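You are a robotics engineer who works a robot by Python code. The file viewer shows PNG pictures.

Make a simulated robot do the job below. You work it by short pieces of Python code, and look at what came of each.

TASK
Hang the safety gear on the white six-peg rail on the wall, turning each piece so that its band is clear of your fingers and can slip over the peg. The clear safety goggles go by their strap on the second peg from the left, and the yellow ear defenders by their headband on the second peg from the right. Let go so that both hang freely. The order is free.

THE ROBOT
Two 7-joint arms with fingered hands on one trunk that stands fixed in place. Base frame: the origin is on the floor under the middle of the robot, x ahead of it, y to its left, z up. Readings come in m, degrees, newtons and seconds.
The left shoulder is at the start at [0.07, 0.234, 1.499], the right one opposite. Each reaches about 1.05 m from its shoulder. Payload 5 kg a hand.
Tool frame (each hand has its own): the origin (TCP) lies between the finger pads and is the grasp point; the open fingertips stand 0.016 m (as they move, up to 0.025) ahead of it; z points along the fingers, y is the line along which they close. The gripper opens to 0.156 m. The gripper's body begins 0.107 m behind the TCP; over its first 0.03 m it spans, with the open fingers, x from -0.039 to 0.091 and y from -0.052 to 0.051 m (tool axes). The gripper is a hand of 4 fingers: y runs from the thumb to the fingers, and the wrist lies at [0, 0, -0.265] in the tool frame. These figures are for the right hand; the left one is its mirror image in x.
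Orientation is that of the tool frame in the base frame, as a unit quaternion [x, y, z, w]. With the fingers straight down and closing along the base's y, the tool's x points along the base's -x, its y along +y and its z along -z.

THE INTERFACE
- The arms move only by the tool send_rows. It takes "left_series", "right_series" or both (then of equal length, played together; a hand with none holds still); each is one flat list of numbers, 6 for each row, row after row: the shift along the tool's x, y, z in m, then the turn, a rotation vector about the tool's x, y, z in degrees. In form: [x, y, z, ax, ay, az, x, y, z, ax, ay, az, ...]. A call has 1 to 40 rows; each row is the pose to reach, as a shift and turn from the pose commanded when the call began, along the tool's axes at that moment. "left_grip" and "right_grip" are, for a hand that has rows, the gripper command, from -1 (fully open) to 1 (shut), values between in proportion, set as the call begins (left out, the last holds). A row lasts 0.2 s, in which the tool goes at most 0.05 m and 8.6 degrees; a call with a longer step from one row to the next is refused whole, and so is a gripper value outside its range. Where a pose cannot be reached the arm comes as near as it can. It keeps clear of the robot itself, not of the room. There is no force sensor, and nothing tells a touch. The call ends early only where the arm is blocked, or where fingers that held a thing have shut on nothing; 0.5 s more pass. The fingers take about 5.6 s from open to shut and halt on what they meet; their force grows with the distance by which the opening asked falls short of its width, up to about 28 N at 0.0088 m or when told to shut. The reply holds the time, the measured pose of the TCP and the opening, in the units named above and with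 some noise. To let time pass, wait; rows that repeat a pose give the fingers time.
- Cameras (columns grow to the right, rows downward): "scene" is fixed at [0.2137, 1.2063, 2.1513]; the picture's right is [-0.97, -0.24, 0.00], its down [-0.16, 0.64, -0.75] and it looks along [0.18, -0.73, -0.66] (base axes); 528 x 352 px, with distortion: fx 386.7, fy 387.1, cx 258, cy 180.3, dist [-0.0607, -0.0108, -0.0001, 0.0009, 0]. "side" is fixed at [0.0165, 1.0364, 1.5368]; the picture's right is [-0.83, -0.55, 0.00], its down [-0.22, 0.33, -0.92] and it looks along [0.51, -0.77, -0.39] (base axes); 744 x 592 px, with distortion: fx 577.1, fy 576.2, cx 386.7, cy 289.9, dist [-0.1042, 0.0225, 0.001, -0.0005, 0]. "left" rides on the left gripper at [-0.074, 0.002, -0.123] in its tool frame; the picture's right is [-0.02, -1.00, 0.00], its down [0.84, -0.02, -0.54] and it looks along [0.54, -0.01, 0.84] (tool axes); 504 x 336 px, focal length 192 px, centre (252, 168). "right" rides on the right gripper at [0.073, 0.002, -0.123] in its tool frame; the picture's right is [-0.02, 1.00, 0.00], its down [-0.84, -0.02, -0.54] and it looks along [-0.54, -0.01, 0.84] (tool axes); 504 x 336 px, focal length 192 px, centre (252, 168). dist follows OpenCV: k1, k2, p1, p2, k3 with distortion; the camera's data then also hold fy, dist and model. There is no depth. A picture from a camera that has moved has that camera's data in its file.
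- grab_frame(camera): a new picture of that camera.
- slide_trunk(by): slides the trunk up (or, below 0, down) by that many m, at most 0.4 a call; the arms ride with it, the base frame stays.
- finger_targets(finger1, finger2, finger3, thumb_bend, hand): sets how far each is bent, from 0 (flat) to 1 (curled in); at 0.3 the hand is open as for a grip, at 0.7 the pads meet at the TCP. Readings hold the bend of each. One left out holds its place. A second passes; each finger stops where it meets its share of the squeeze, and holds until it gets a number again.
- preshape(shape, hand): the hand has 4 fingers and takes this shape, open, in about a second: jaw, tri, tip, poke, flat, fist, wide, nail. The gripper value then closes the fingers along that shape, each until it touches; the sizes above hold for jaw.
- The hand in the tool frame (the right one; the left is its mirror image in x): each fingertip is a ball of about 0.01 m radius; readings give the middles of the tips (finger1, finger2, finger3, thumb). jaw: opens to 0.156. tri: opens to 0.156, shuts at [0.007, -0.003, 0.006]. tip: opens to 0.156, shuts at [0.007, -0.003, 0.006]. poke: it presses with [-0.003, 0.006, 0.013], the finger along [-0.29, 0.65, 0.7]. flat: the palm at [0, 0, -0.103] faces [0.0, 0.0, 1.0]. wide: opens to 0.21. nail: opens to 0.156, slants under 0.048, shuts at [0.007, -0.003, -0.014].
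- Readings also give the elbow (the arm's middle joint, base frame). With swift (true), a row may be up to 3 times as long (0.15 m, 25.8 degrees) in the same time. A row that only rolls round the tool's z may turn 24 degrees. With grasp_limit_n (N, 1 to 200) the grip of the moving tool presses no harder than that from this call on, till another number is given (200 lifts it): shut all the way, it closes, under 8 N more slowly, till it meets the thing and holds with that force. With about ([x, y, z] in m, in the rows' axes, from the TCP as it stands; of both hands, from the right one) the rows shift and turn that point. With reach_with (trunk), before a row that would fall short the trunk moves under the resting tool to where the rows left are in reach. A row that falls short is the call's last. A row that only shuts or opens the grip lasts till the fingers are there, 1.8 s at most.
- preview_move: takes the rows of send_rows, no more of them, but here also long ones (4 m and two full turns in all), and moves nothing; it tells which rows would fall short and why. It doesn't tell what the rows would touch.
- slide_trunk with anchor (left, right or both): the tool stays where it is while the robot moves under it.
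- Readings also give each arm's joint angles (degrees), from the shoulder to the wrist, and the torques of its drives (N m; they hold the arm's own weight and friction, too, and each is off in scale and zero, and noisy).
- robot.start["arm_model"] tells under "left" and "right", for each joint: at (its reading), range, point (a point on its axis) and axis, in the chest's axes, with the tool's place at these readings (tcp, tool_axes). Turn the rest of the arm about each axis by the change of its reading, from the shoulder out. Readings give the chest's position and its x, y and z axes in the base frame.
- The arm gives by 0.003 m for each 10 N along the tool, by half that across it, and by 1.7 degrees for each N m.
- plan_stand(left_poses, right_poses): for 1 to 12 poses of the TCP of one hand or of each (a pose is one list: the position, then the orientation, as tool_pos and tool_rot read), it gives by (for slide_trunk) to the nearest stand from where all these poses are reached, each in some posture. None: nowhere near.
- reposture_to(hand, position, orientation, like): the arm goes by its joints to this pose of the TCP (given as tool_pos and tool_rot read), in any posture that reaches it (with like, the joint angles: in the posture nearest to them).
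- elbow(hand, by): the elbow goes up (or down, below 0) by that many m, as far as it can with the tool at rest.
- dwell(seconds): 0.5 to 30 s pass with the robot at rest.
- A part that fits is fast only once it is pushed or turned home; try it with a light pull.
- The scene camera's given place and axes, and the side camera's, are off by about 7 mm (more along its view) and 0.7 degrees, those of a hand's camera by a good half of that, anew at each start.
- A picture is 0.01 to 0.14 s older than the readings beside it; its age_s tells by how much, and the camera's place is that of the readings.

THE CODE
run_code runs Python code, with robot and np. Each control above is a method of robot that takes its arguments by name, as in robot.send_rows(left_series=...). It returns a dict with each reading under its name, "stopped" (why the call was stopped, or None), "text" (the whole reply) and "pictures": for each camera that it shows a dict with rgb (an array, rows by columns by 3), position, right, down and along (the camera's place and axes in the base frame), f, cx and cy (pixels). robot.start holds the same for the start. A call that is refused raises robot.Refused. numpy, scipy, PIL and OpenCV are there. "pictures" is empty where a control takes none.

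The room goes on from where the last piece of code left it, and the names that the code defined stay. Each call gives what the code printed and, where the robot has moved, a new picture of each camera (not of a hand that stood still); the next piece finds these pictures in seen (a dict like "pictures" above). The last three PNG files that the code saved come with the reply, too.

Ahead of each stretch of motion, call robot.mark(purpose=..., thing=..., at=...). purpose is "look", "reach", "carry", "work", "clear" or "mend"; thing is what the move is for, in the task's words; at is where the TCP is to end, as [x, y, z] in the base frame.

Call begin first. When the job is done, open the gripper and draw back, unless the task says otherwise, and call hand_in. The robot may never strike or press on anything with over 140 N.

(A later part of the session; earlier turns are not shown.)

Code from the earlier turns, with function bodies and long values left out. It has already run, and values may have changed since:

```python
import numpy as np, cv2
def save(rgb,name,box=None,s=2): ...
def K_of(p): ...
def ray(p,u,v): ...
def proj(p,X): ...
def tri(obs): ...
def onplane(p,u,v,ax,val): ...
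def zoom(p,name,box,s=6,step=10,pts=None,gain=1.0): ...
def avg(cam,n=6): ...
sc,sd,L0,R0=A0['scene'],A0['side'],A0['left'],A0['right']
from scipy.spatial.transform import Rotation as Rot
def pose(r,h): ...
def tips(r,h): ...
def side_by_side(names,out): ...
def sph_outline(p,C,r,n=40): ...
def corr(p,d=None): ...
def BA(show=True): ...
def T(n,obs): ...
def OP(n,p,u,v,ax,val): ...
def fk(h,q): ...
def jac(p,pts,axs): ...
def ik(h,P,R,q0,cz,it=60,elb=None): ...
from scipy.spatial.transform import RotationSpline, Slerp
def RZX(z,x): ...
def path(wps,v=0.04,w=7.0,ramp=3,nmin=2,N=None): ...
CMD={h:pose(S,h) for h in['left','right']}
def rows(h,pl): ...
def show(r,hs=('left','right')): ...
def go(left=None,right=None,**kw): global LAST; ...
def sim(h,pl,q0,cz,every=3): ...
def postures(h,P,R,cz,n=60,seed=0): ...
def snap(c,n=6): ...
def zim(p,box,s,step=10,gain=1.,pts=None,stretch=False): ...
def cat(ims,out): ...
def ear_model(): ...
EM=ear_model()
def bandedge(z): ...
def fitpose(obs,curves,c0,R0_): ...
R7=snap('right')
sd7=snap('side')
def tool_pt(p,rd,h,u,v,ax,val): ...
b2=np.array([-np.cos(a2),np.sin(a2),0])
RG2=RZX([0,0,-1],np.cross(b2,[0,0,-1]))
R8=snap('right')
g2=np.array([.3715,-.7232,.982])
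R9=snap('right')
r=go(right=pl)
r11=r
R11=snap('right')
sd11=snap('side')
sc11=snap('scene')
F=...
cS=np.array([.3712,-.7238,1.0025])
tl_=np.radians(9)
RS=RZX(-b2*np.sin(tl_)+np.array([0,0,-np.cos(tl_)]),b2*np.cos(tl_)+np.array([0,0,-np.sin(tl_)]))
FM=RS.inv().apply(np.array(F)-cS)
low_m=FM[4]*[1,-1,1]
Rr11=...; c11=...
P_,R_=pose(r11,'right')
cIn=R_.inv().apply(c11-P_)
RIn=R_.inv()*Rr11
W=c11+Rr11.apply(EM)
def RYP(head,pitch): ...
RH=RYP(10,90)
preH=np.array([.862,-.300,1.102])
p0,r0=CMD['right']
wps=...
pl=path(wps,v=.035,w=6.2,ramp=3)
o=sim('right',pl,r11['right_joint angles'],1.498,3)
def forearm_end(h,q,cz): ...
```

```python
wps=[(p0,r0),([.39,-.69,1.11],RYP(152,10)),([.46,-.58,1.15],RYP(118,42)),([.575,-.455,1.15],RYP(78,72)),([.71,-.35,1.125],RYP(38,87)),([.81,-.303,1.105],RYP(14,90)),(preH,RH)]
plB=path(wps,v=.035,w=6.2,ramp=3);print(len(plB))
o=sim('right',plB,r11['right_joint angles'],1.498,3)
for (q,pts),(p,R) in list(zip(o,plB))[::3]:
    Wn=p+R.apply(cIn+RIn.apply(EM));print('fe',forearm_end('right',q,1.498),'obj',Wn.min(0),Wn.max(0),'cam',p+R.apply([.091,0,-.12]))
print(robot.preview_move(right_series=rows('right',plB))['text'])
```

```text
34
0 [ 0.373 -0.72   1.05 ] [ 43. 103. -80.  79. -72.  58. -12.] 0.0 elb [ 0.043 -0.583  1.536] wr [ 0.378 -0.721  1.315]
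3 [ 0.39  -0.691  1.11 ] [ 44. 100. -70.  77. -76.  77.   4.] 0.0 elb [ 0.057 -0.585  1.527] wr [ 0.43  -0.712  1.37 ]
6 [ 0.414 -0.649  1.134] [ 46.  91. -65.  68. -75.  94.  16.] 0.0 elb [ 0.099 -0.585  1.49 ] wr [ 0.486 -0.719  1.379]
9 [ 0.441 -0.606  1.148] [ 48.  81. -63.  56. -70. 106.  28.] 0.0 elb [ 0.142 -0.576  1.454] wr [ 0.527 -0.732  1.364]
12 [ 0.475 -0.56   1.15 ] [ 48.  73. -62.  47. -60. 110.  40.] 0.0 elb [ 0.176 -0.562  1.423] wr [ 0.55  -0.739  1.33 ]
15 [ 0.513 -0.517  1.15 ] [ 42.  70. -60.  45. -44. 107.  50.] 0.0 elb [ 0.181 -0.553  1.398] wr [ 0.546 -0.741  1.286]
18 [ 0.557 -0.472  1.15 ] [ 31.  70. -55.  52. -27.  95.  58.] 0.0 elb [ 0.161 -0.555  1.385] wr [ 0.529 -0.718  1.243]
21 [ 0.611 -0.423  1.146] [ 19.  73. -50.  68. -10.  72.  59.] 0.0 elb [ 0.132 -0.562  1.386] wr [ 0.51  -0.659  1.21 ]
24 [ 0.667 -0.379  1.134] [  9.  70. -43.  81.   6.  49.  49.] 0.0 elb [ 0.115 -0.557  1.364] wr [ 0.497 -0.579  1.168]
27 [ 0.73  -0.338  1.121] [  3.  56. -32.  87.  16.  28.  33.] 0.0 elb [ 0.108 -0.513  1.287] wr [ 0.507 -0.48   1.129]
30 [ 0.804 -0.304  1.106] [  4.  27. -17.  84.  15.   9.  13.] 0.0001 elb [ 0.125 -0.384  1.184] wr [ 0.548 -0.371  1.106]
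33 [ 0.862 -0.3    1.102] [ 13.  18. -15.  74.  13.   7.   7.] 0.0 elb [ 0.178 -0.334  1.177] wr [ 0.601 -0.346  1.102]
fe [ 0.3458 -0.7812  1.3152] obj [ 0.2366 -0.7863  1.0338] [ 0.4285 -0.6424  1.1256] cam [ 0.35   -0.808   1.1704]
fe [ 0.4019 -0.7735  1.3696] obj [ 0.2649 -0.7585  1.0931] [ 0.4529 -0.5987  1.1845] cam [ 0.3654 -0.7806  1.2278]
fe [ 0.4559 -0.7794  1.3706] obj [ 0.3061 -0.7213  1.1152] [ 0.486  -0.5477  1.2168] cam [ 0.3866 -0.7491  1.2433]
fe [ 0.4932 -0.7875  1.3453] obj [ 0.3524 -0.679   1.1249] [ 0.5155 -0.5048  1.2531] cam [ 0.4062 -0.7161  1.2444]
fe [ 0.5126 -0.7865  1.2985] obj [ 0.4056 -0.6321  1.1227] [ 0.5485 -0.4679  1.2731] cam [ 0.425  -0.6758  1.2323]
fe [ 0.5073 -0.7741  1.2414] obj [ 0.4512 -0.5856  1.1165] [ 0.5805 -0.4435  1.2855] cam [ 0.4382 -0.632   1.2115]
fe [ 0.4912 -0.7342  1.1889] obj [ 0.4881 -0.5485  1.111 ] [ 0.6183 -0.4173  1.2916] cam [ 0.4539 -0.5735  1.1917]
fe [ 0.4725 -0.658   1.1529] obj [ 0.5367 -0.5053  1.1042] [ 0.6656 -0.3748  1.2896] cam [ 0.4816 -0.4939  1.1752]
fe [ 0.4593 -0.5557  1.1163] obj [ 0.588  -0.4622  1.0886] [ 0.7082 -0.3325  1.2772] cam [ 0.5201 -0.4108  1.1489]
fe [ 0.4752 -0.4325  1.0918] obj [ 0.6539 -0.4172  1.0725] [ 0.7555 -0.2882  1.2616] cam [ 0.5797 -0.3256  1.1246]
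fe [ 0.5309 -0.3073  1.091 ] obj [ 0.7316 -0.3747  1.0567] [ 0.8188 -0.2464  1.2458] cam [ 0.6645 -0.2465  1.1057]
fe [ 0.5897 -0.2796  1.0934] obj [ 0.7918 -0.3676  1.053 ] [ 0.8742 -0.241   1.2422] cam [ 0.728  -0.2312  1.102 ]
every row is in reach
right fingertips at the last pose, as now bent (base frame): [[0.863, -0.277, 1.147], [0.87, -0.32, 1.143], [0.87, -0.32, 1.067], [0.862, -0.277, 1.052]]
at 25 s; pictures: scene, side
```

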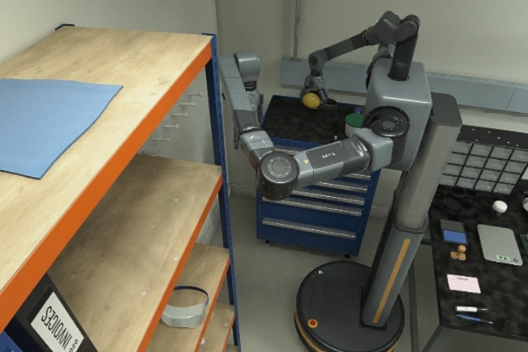

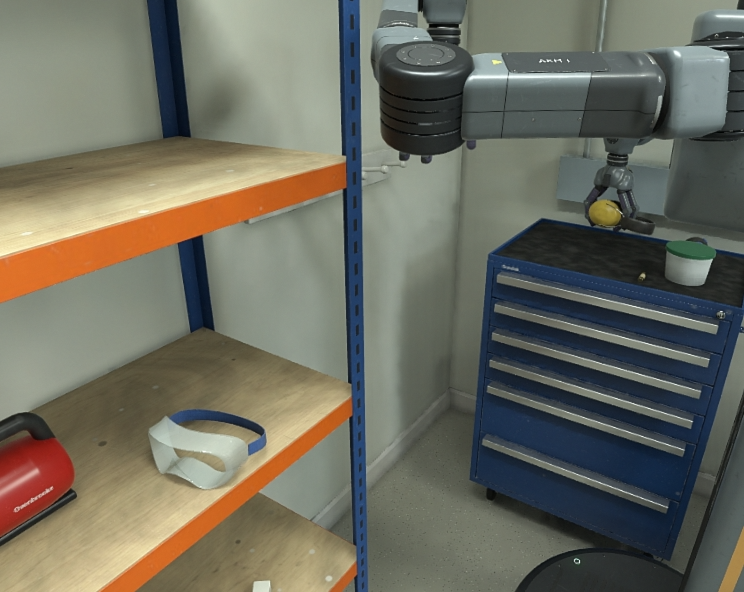

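```python
sl=Slerp([0,1],Rot.concatenate([r0,RH]))
def mix(A,B,f):return Slerp([0,1],Rot.concatenate([A,B]))(f)
for k in[1,.5]:
    wps=[(p0,r0),([.395,-.69,1.11],mix(RYP(148,6),sl(.1),k)),([.47,-.59,1.15],mix(RYP(110,30),sl(.35),k)),([.58,-.47,1.15],mix(RYP(70,55),sl(.61),k)),([.71,-.355,1.125],mix(RYP(30,79),sl(.87),k)),([.81,-.303,1.104],sl(.993)),(preH,RH)]
    plC=path(wps,v=.035,w=6.2,ramp=3);print(k,len(plC),'max tilt',max(np.degrees(np.arcsin(abs((R*RIn).apply([0,1,0])[2]))) for p,R in plC))
    o=sim('right',plC,r11['right_joint angles'],1.498,3)
    print('min fe z',min(forearm_end('right',q,1.498)[2] for q,_ in o))
print(robot.preview_move(right_series=rows('right',plC))['text'])
```

```text
1 31 max tilt 44.63459663951044
0 [ 0.374 -0.72   1.051] [ 43. 103. -81.  79. -70.  57. -14.] 0.0 elb [ 0.041 -0.583  1.537] wr [ 0.374 -0.726  1.315]
3 [ 0.395 -0.689  1.11 ] [ 46. 104. -78.  78. -60.  68.  -8.] 0.0 elb [ 0.035 -0.582  1.542] wr [ 0.388 -0.743  1.369]
6 [ 0.426 -0.647  1.137] [ 48. 102. -79.  76. -48.  72.  -0.] 0.0 elb [ 0.041 -0.583  1.533] wr [ 0.398 -0.754  1.377]
9 [ 0.462 -0.6    1.15 ] [ 49. 101. -82.  77. -34.  70.   8.] 0.0 elb [ 0.046 -0.584  1.525] wr [ 0.403 -0.749  1.36 ]
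12 [ 0.504 -0.55   1.15 ] [ 49.  99. -87.  81. -18.  63.  14.] 0.0 elb [ 0.052 -0.585  1.516] wr [ 0.407 -0.726  1.322]
15 [ 0.552 -0.498  1.15 ] [ 50.  97. -92.  88.  -1.  53.  15.] 0.0 elb [ 0.061 -0.586  1.504] wr [ 0.413 -0.682  1.279]
18 [ 0.605 -0.445  1.148] [ 51.  93. -95.  97.  21.  41.  10.] 0.0 elb [ 0.077 -0.586  1.489] wr [ 0.425 -0.617  1.237]
21 [ 0.657 -0.396  1.137] [ 52.  87. -97. 104.  56.  33. -10.] 0.0 elb [ 0.109 -0.582  1.463] wr [ 0.441 -0.54   1.187]
24 [ 0.722 -0.347  1.122] [ 50.  75. -91. 104.  94.  34. -33.] 0.0 elb [ 0.164 -0.564  1.419] wr [ 0.477 -0.447  1.142]
27 [ 0.803 -0.304  1.105] [ 50.  58. -86.  93. 115.  39. -43.] 0.0 elb [ 0.235 -0.515  1.365] wr [ 0.544 -0.355  1.106]
30 [ 0.862 -0.3    1.102] [ 53.  50. -85.  81. 114.  36. -40.] 0.0 elb [ 0.271 -0.482  1.348] wr [ 0.601 -0.346  1.102]
min fe z 1.1451801452352508
0.5 32 max tilt 26.358805772447884
0 [ 0.374 -0.72   1.051] [ 43. 103. -80.  79. -71.  57. -13.] 0.0 elb [ 0.041 -0.583  1.537] wr [ 0.375 -0.723  1.315]
3 [ 0.395 -0.689  1.11 ] [ 45. 104. -74.  79. -68.  69.   0.] 0.0 elb [ 0.04  -0.582  1.541] wr [ 0.403 -0.724  1.373]
6 [ 0.426 -0.648  1.136] [ 46.  99. -72.  75. -61.  78.  14.] 0.0 elb [ 0.058 -0.585  1.524] wr [ 0.433 -0.729  1.388]
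9 [ 0.459 -0.603  1.149] [ 47.  96. -72.  72. -51.  80.  26.] 0.0 elb [ 0.074 -0.586  1.508] wr [ 0.454 -0.731  1.381]
12 [ 0.499 -0.556  1.15 ] [ 46.  93. -74.  73. -38.  76.  37.] 0.0 elb [ 0.085 -0.586  1.496] wr [ 0.462 -0.722  1.353]
15 [ 0.542 -0.508  1.15 ] [ 44.  92. -78.  78. -22.  66.  43.] 0.0 elb [ 0.087 -0.586  1.49 ] wr [ 0.461 -0.697  1.316]
18 [ 0.592 -0.458  1.15 ] [ 42.  92. -81.  87.  -4.  51.  43.] 0.0 elb [ 0.089 -0.586  1.485] wr [ 0.459 -0.648  1.277]
21 [ 0.641 -0.41   1.141] [ 41.  88. -83.  97.  24.  35.  28.] 0.0001 elb [ 0.1   -0.584  1.469] wr [ 0.456 -0.581  1.226]
24 [ 0.698 -0.364  1.128] [ 37.  80. -77. 104.  70.  26.  -9.] 0.0 elb [ 0.131 -0.574  1.429] wr [ 0.47  -0.492  1.171]
27 [ 0.772 -0.315  1.11 ] [ 35.  64. -69.  98. 108.  31. -44.] 0.0 elb [ 0.185 -0.534  1.355] wr [ 0.516 -0.381  1.118]
30 [ 0.852 -0.3    1.102] [ 40.  50. -68.  83. 110.  30. -45.] 0.0 elb [ 0.239 -0.483  1.315] wr [ 0.592 -0.346  1.102]
31 [ 0.862 -0.3    1.102] [ 41.  49. -68.  81. 109.  29. -44.] 0.0 elb [ 0.245 -0.477  1.313] wr [ 0.601 -0.346  1.102]
min fe z 1.1493302578469815
every row is in reach
right fingertips at the last pose, as now bent (base frame): [[0.863, -0.277, 1.147], [0.87, -0.32, 1.143], [0.87, -0.32, 1.067], [0.862, -0.277, 1.052]]
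at 25 s; pictures: scene, side
```

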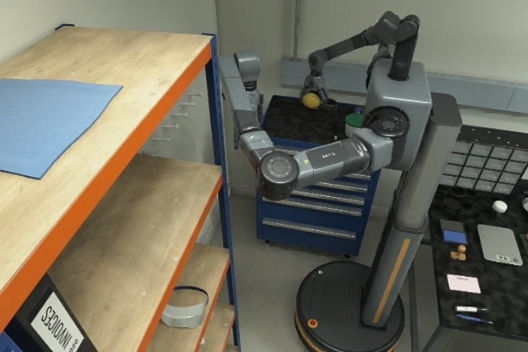

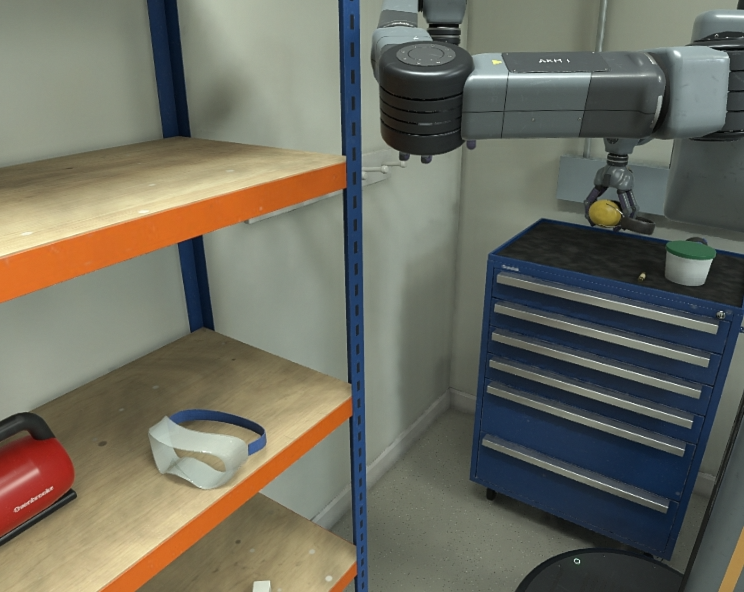

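```python
preH=np.array([.852,-.300,1.102]);wps[-1]=(preH,RH)
plC=path(wps,v=.035,w=6.0,ramp=3)
robot.mark(purpose='carry',thing='yellow ear defenders',at=[.954,-.300,1.078])
r=go(right=plC);r12=r
if r['stopped']:CMD['right']=pose(r,'right')
R12=snap('right');sd12=snap('side');sc12=snap('scene')
P_,R_=pose(r12,'right');W=P_+R_.apply(cIn+RIn.apply(EM))
PEG=np.array([[.905,y,1.21] for y in[.098,-.003,-.1024,-.202,-.3015,-.4011]])
zoom(R12,'a.png',(120,0,504,336),s=3.5,step=20,gain=1.2,pts=np.vstack([proj(corr(R12),W[288:]),proj(corr(R12),PEG[3:])]))
cat([zim(sd12,(360,135,470,245),7,gain=1.3,pts=proj(corr(sd12),W[288:])),zim(sc12,(165,80,235,140),10,gain=1.3,pts=proj(corr(sc12),W[288:]))],'b.png')
```

```text
stopped None clock 32.4 chest [0.0005, -0.0003, 1.4981]
right [ 0.8514 -0.2987  1.103 ] err mm [-0.6  1.3  1. ] deg [ 0.2 -0.   0.3] gap 0.0731 bend [0.53, 0.55, 0.56, 0.47] 
 q [43.3, 50.8, -72.8, 83.4, 111.2, 32.4, -43.2] elbow [0.2469, -0.4844, 1.3272] 
 tq [26.79, 10.33, 15.81, 4.29, -1.53, 1.3, -0.04] 
 tips [[0.0228, 0.0439, 0.0071], [-0.0231, 0.0392, 0.0051], [-0.0222, -0.0367, 0.005], [0.0217, -0.0501, 0.0052]]
at 32 s; pictures: scene, right, side, a.png, b.png
```

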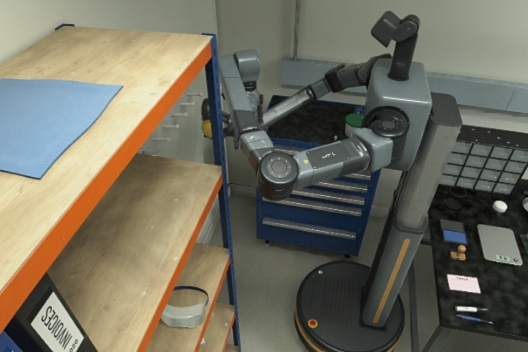

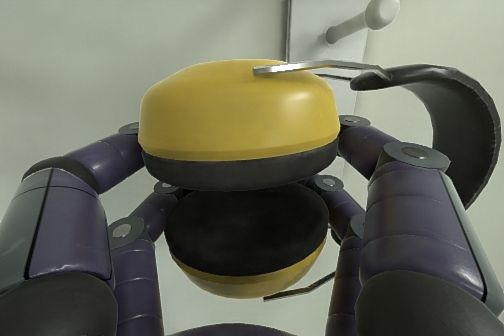

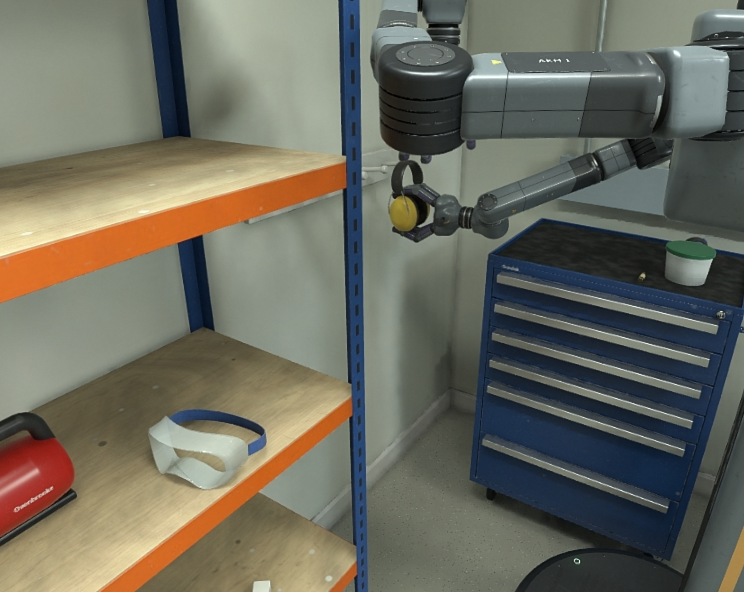

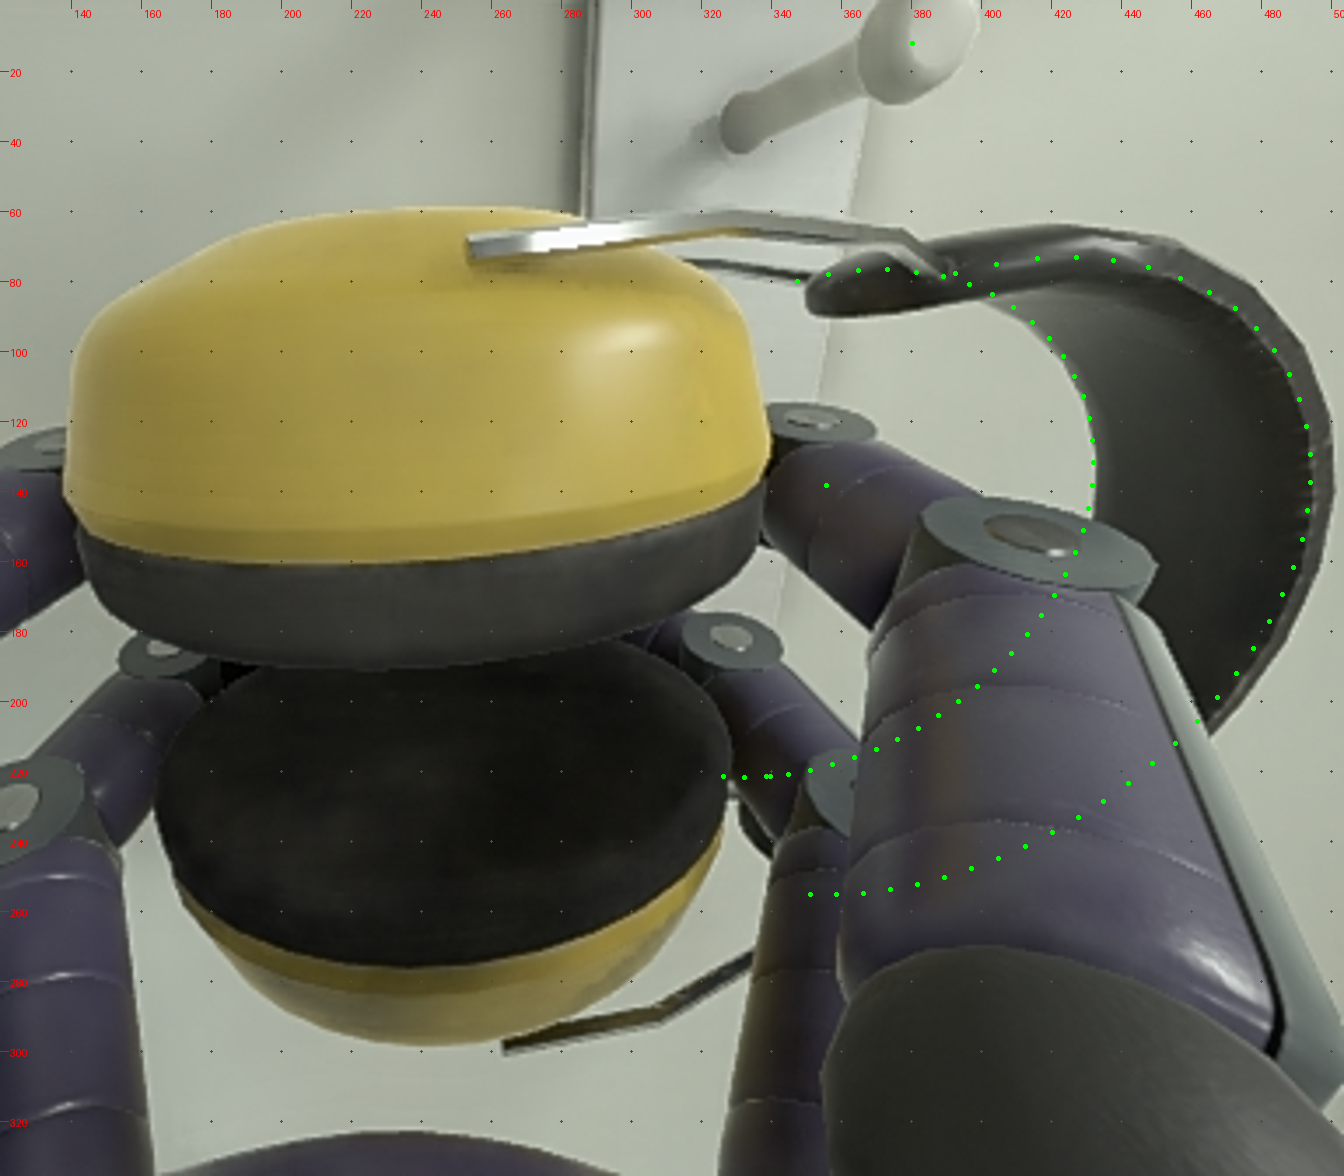

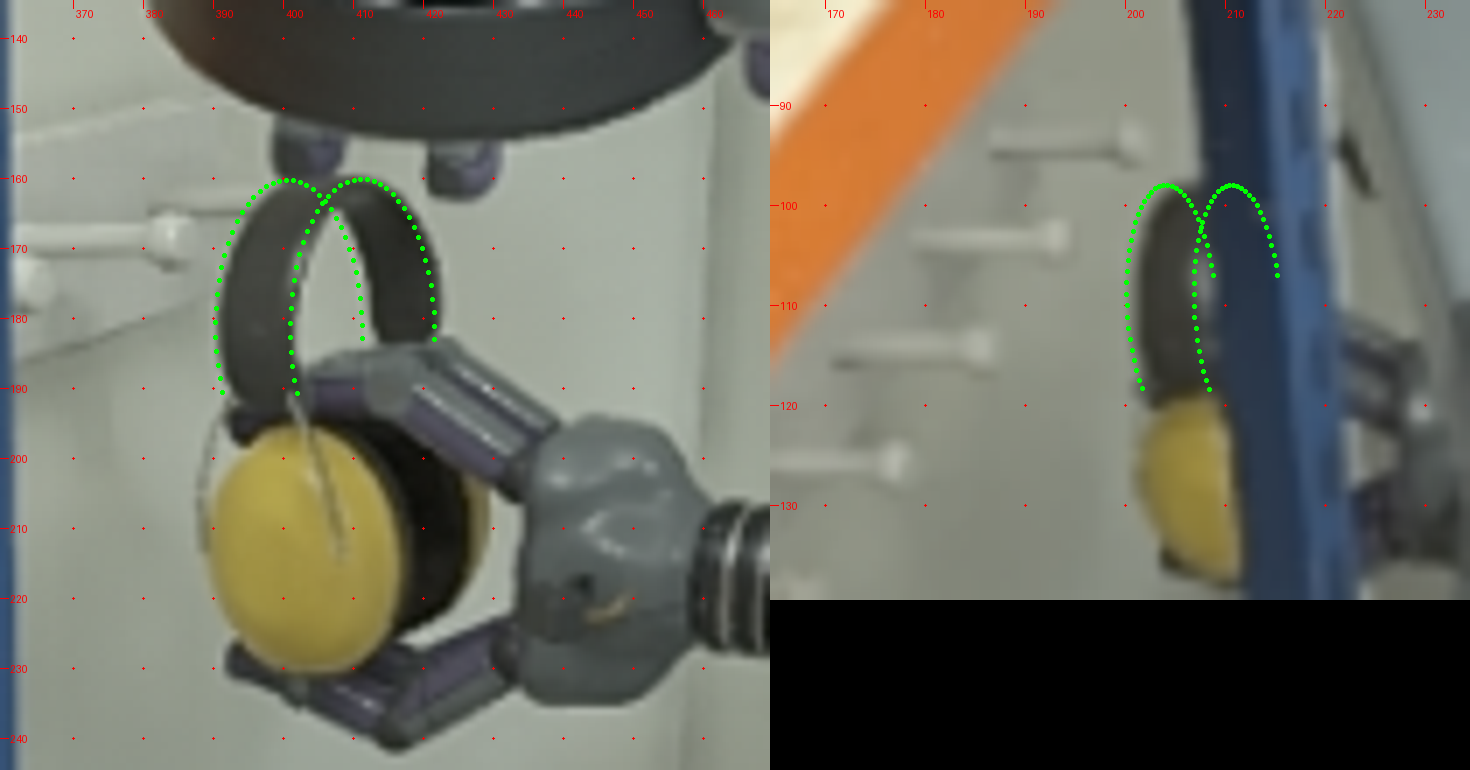

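```python
B4=T('b4',[(R0,291.7,292.7),(sc,171,114.5),(R12,331.5,34.5)])
K4=T('p4',[(R0,294.8,282.9),(sc,185.5,114),(sd,363.2,175),(R12,382,11.5)])
ax=(K4-B4)/np.linalg.norm(K4-B4);print(ax,np.degrees(np.arcsin(ax[2])))
def ldist(p,u,v,A_,ax):
    o,d=ray(corr(p),u,v);n=np.cross(d,ax);return abs((A_-o)@n)/np.linalg.norm(n)
print('shaft r',[ldist(R12,u,v,B4,ax) for u,v in[(331,25.5),(334,43),(363,10.5),(367,27.5)]],'knob r',ldist(R12,382,27.5,B4,ax))
apx=cIn+RIn.apply([.135,0,0])+[0,0,-.002];print(apx,P_+R_.apply(apx),preH+RH.apply(apx))
```

```text
b4 [ 0.9787 -0.2013  1.2006] [0.0006 0.0004 0.0004]
p4 [ 0.9045 -0.2019  1.211 ] [0.001  0.0012 0.0005 0.0001]
[-0.9903 -0.0088  0.1387] 7.975067352055919
shaft r [np.float64(0.00857760109159394), np.float64(0.008799732030310982), np.float64(0.006920156913657255), np.float64(0.006452010352179878)] knob r 0.010433223826023186
[-0.0003  0.1361 -0.0147] [ 0.8369 -0.302   1.2391] [ 0.8376 -0.3028  1.2381]
at 32 s; pictures: none, as the robot has not moved
```

```python
hE=np.array([.956,-.2995,1.079])
p0,r0=CMD['right']
pl=path([(p0,r0),([.90,-.2995,1.101],RH),([.942,-.2995,1.099],RH),([.953,-.2995,1.092],RH),(hE,RH)],v=.016,ramp=3)
print(len(pl),robot.preview_move(right_series=rows('right',pl))['text'])
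robot.mark(purpose='carry',thing='yellow ear defenders',at=[float(x) for x in hE])
r=go(right=pl);r13=r
if r['stopped']:CMD['right']=pose(r,'right')
R13=snap('right');sd13=snap('side');sc13=snap('scene')
P_,R_=pose(r13,'right');W=P_+R_.apply(cIn+RIn.apply(EM))
zoom(R13,'a.png',(120,0,504,336),s=3.5,step=20,gain=1.2,pts=np.vstack([proj(corr(R13),W[288:]),proj(corr(R13),PEG[3:])]))
cat([zim(sd13,(345,135,455,245),7,gain=1.3),zim(sc13,(160,80,230,140),10,gain=1.3)],'b.png')
```

```text
10 every row is in reach
right fingertips at the last pose, as now bent (base frame): [[0.957, -0.276, 1.124], [0.964, -0.319, 1.119], [0.964, -0.319, 1.043], [0.956, -0.276, 1.029]]
stopped None clock 35.4 chest [0.0003, 0.0002, 1.4981]
right [ 0.9551 -0.2985  1.0803] err mm [-0.9  1.   1.3] deg [0.1 0.1 0.1] gap 0.0731 bend [0.53, 0.55, 0.56, 0.47] 
 q [50.7, 30.1, -75.8, 49.3, 89.5, 28.3, -19.3] elbow [0.3224, -0.3803, 1.3009] 
 tq [31.58, 5.64, 10.12, 2.12, -1.17, 1.27, 0.12] 
 tips [[0.0228, 0.0439, 0.0071], [-0.0231, 0.0392, 0.0051], [-0.0222, -0.0367, 0.005], [0.0217, -0.0501, 0.0052]]
at 35 s; pictures: scene, right, side, a.png, b.png
```

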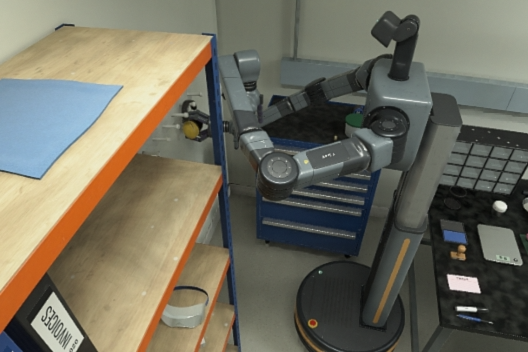

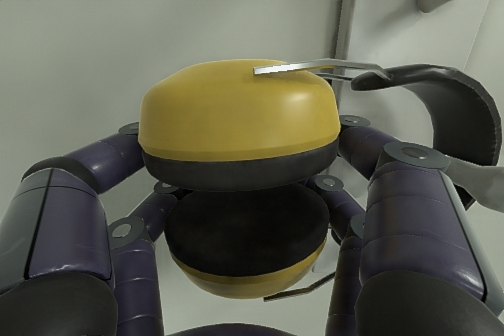

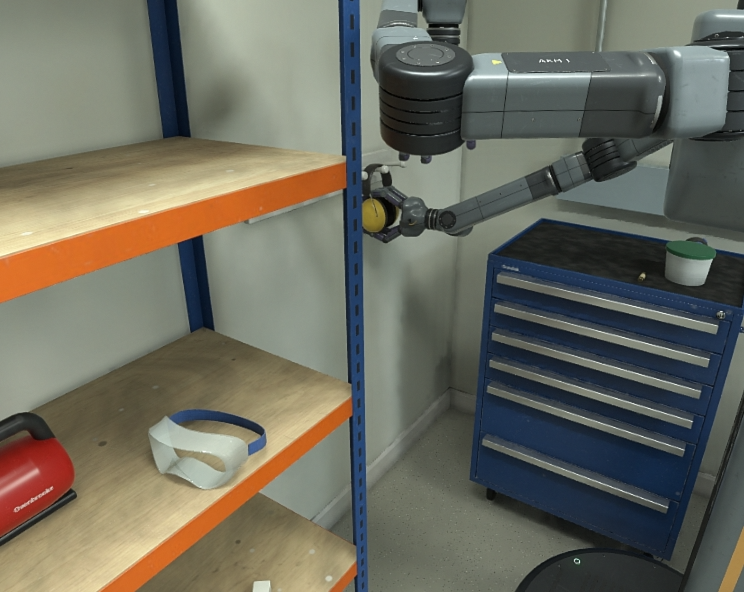

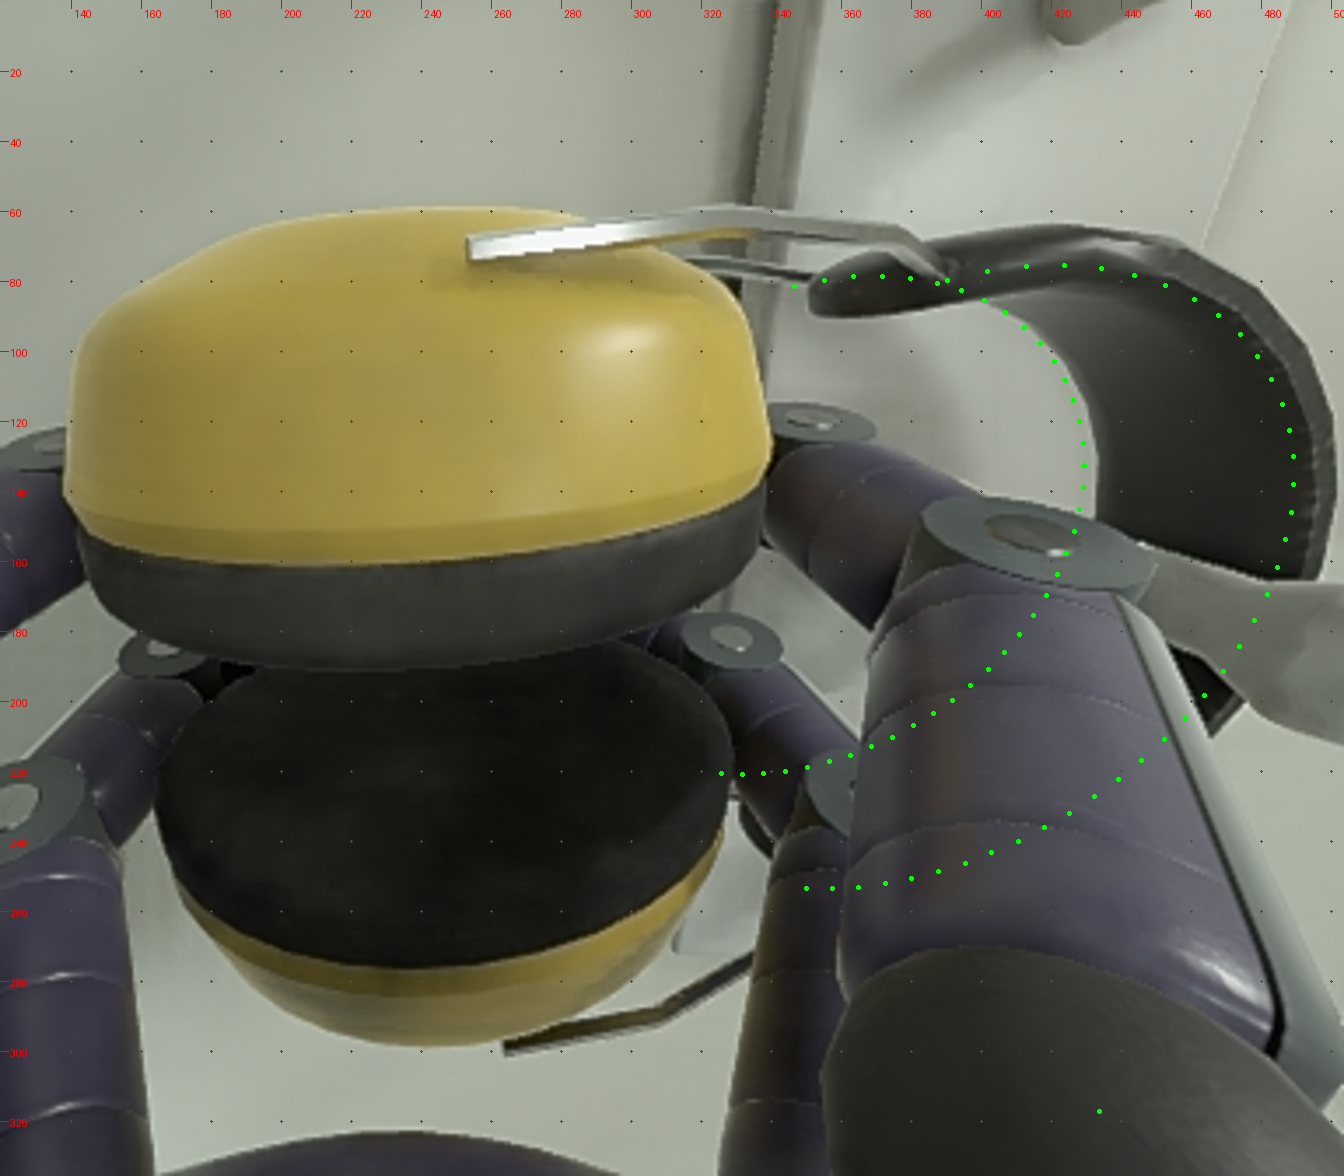

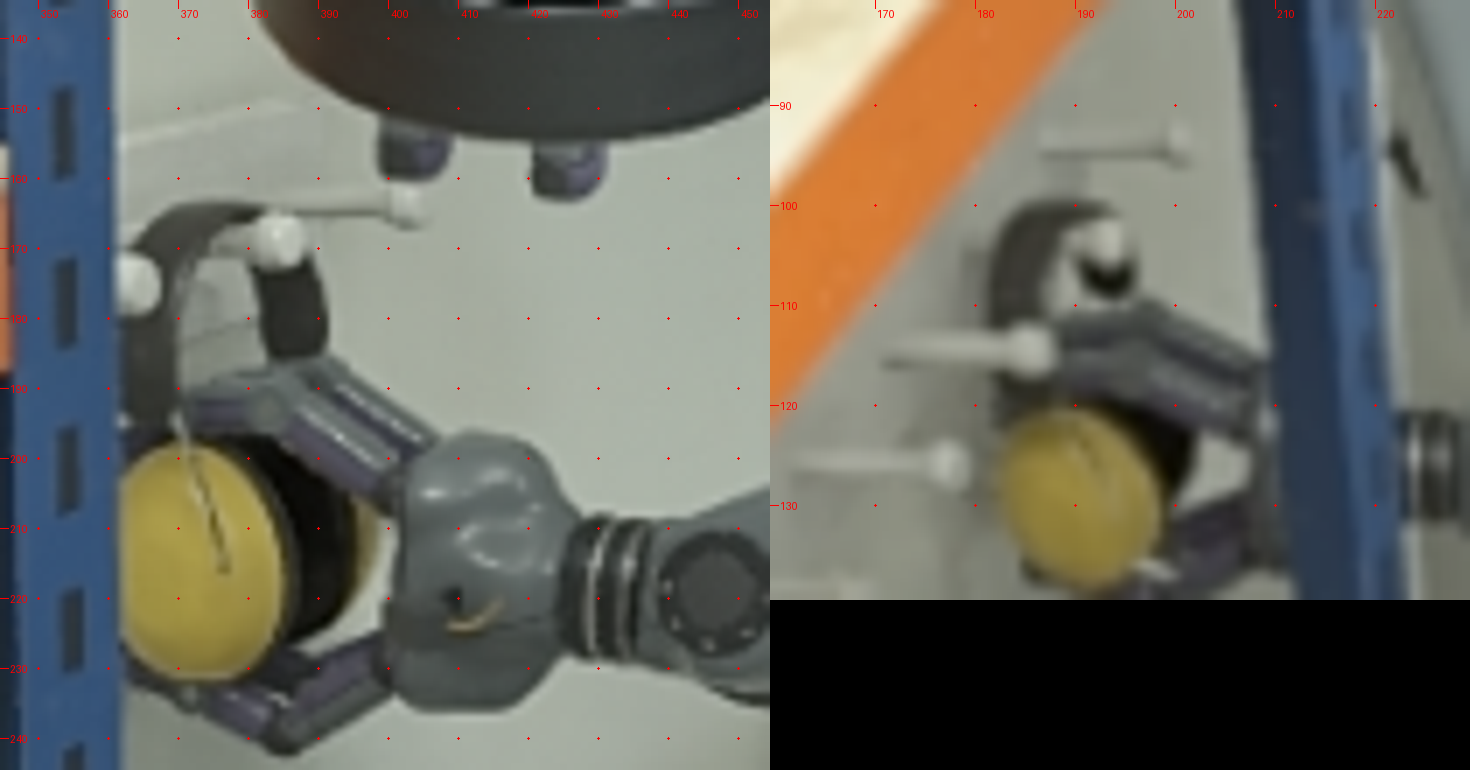

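```python
robot.mark(purpose='clear',thing='yellow ear defenders',at=[.72,-.34,1.08])
h2=hE+[-.002,0,-.002]
r=go(right=[(h2,RH)]*5,right_grip=-0.65);r14=r
if r['stopped']:CMD['right']=pose(r,'right')
R14=snap('right');sd14=snap('side');sc14=snap('scene')
zoom(R14,'a.png',(0,0,504,336),s=2.5,step=40,gain=1.2)
cat([zim(sd14,(345,135,455,255),7,gain=1.3),zim(sc14,(160,80,230,150),10,gain=1.3)],'b.png')
```

```text
stopped None clock 36.9 chest [0.0003, 0.0, 1.4981]
right [ 0.9538 -0.2971  1.0779] err mm [-0.2  2.4  0.9] deg [0.2 0.2 0. ] gap 0.1289 bend [0.37, 0.37, 0.37, 0.37] 
 q [50.4, 30.2, -75.7, 49.6, 89.5, 28.4, -19.4] elbow [0.3199, -0.3821, 1.2997] 
 tq [31.16, 5.12, 10.0, 2.41, -1.21, 1.3, -0.01] 
 tips [[0.0214, 0.075, 0.0062], [-0.0224, 0.0749, 0.0064], [-0.0214, -0.0742, 0.0061], [0.0226, -0.0744, 0.0061]]
at 40 s; pictures: scene, right, side, a.png, b.png
```

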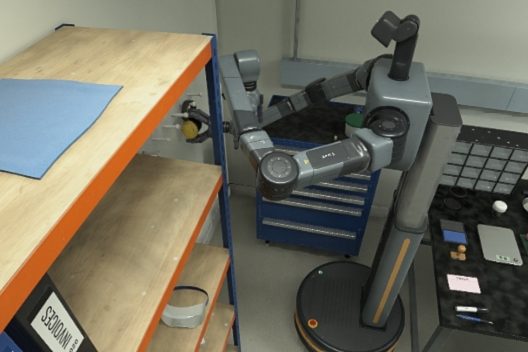

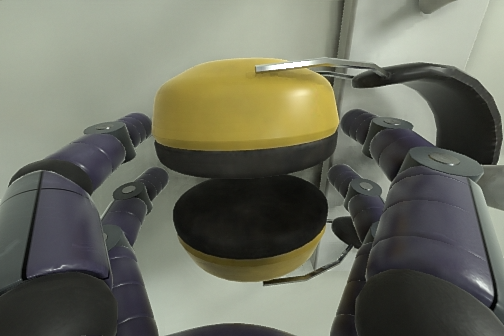

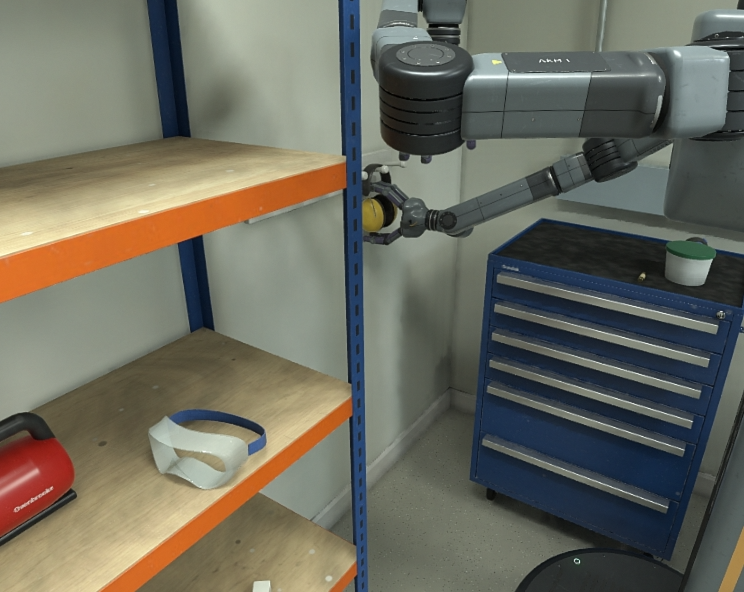

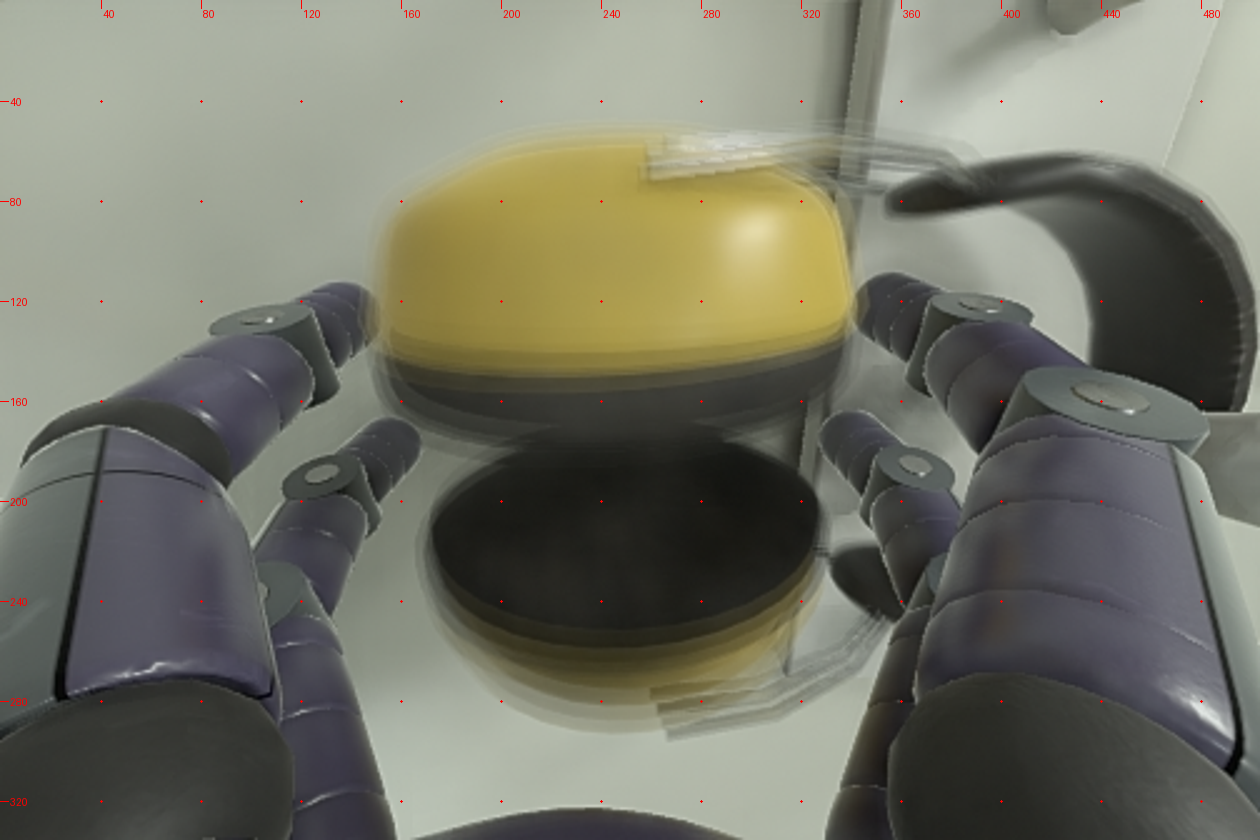

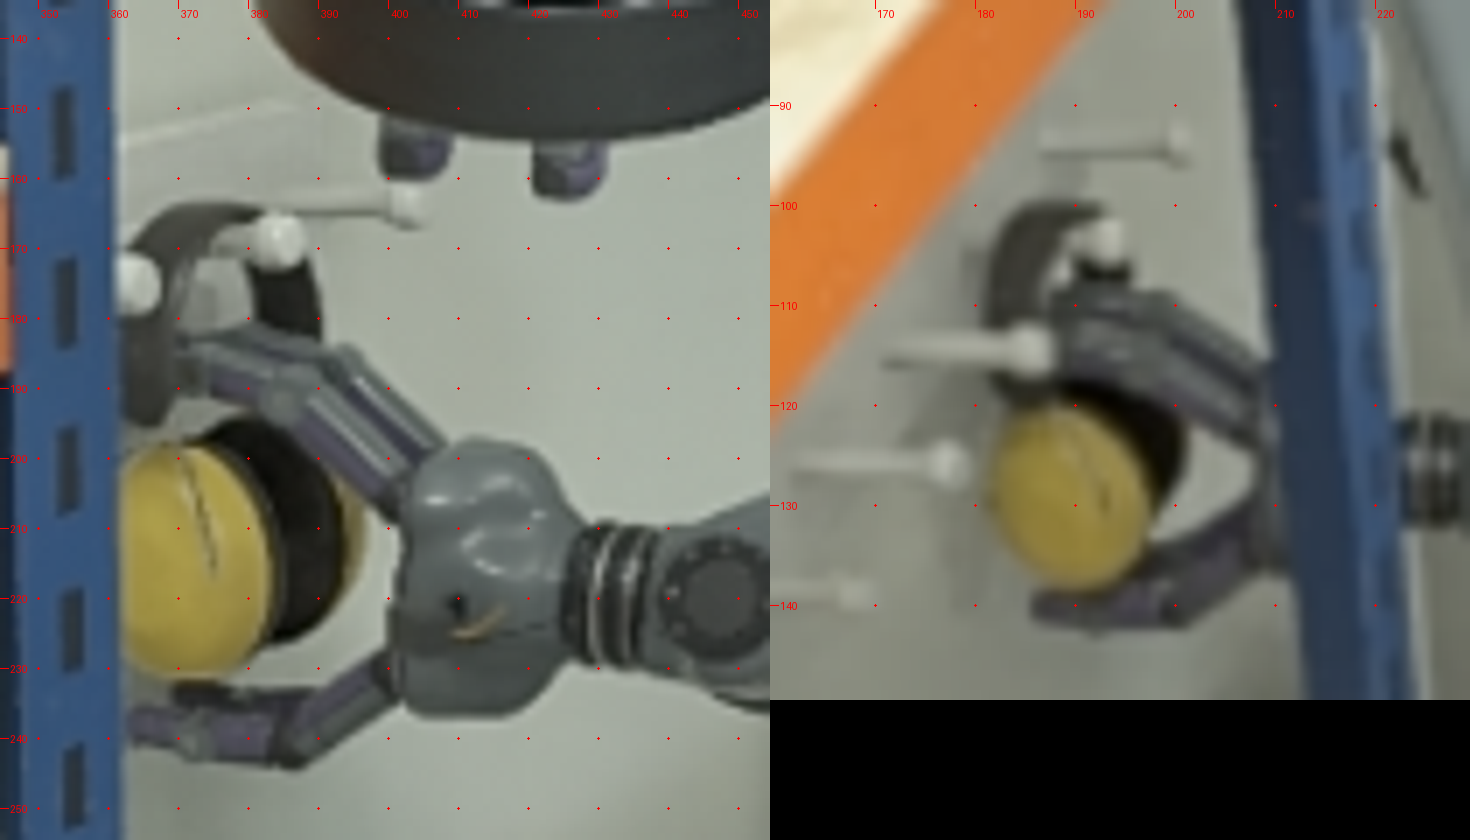

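```python
p0,r0=CMD['right'];zt=RH.apply([0,0,1])
park=np.array([.72,-.36,1.15])
plW=path([(p0,r0),(p0+[-.05,-.003,0],RH),(p0+[-.11,-.012,0.002],RH),(park,RH)],v=.03,ramp=3)
o=sim('right',plW,r14['right_joint angles'],1.498,3)
q=o[-1][0]
for cz_ in np.linspace(1.498,1.30,11):
    q,e,pts=ik('right',park,RH,q,cz_)
print(np.round(q),pts[3],forearm_end('right',q,1.3))
print(robot.preview_move(right_series=rows('right',plW))['text'])
```

```text
0 [ 0.946 -0.3    1.077] [ 50.  32. -75.  52.  91.  28. -22.] 0.0 elb [ 0.315 -0.391  1.3  ] wr [ 0.685 -0.346  1.077]
3 [ 0.878 -0.306  1.077] [ 42.  44. -70.  73. 102.  30. -36.] 0.0 elb [ 0.261 -0.456  1.302] wr [ 0.617 -0.351  1.077]
6 [ 0.797 -0.324  1.091] [ 36.  57. -69.  91. 108.  35. -42.] 0.0 elb [ 0.204 -0.513  1.33 ] wr [ 0.537 -0.37   1.091]
9 [ 0.735 -0.351  1.134] [ 33.  71. -69. 106. 113.  38. -43.] 0.0 elb [ 0.157 -0.555  1.383] wr [ 0.475 -0.397  1.134]
11 [ 0.72 -0.36  1.15] [ 32.  75. -68. 110. 113.  39. -43.] 0.0 elb [ 0.144 -0.565  1.402] wr [ 0.459 -0.406  1.15 ]
[ 45.  91. -58. 125. 150.  27. -64.] [ 0.0958 -0.5853  1.2986] [ 0.4543 -0.3768  1.2111]
every row is in reach
right fingertips at the last pose, as now bent (base frame): [[0.721, -0.337, 1.225], [0.729, -0.38, 1.225], [0.729, -0.38, 1.077], [0.721, -0.337, 1.077]]
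at 40 s; pictures: scene, side
```

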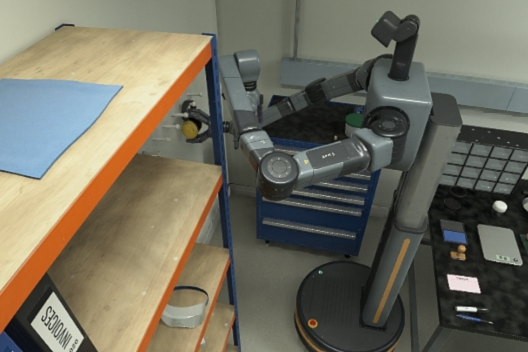

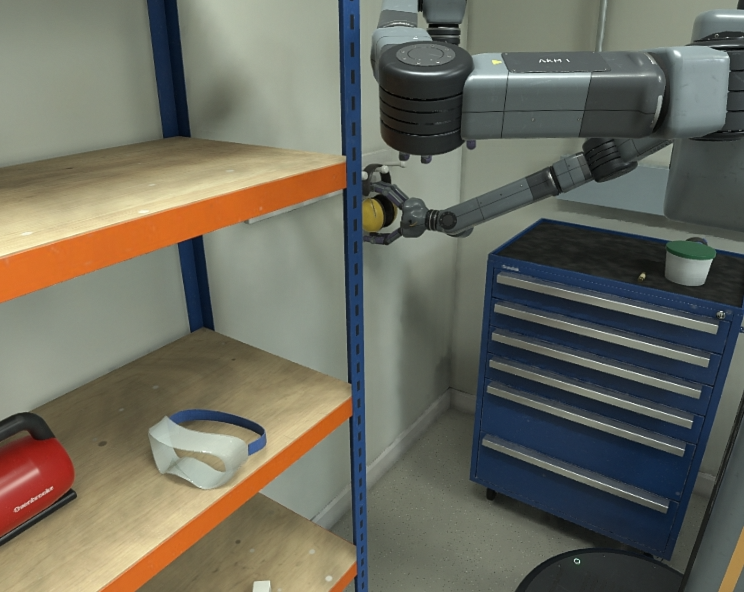

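```python
robot.mark(purpose='clear',thing='yellow ear defenders',at=[float(x) for x in park])
r=go(right=plW);r15=r
if r['stopped']:CMD['right']=pose(r,'right')
sd15=snap('side',2);sc15=snap('scene',2)
cat([zim(sd15,(345,135,455,255),7,gain=1.3),zim(sc15,(160,80,230,150),10,gain=1.3)],'b.png')
```

```text
stopped None clock 42.8 chest [-0.0006, -0.0, 1.4996]
right [ 0.7189 -0.3606  1.1519] err mm [-1.1 -0.6  1.9] deg [0.2 0.2 0.1] gap 0.1295 bend [0.37, 0.37, 0.37, 0.37] 
 q [32.9, 75.2, -69.6, 109.9, 113.2, 38.9, -42.4] elbow [0.1438, -0.5656, 1.4051] 
 tq [16.46, 15.24, 14.08, 2.99, -1.43, 1.07, 0.02] 
 tips [[0.0222, 0.0747, 0.0058], [-0.0219, 0.0738, 0.0056], [-0.0214, -0.0742, 0.0061], [0.0218, -0.0734, 0.0063]]
at 43 s; pictures: scene, right, side, b.png
```

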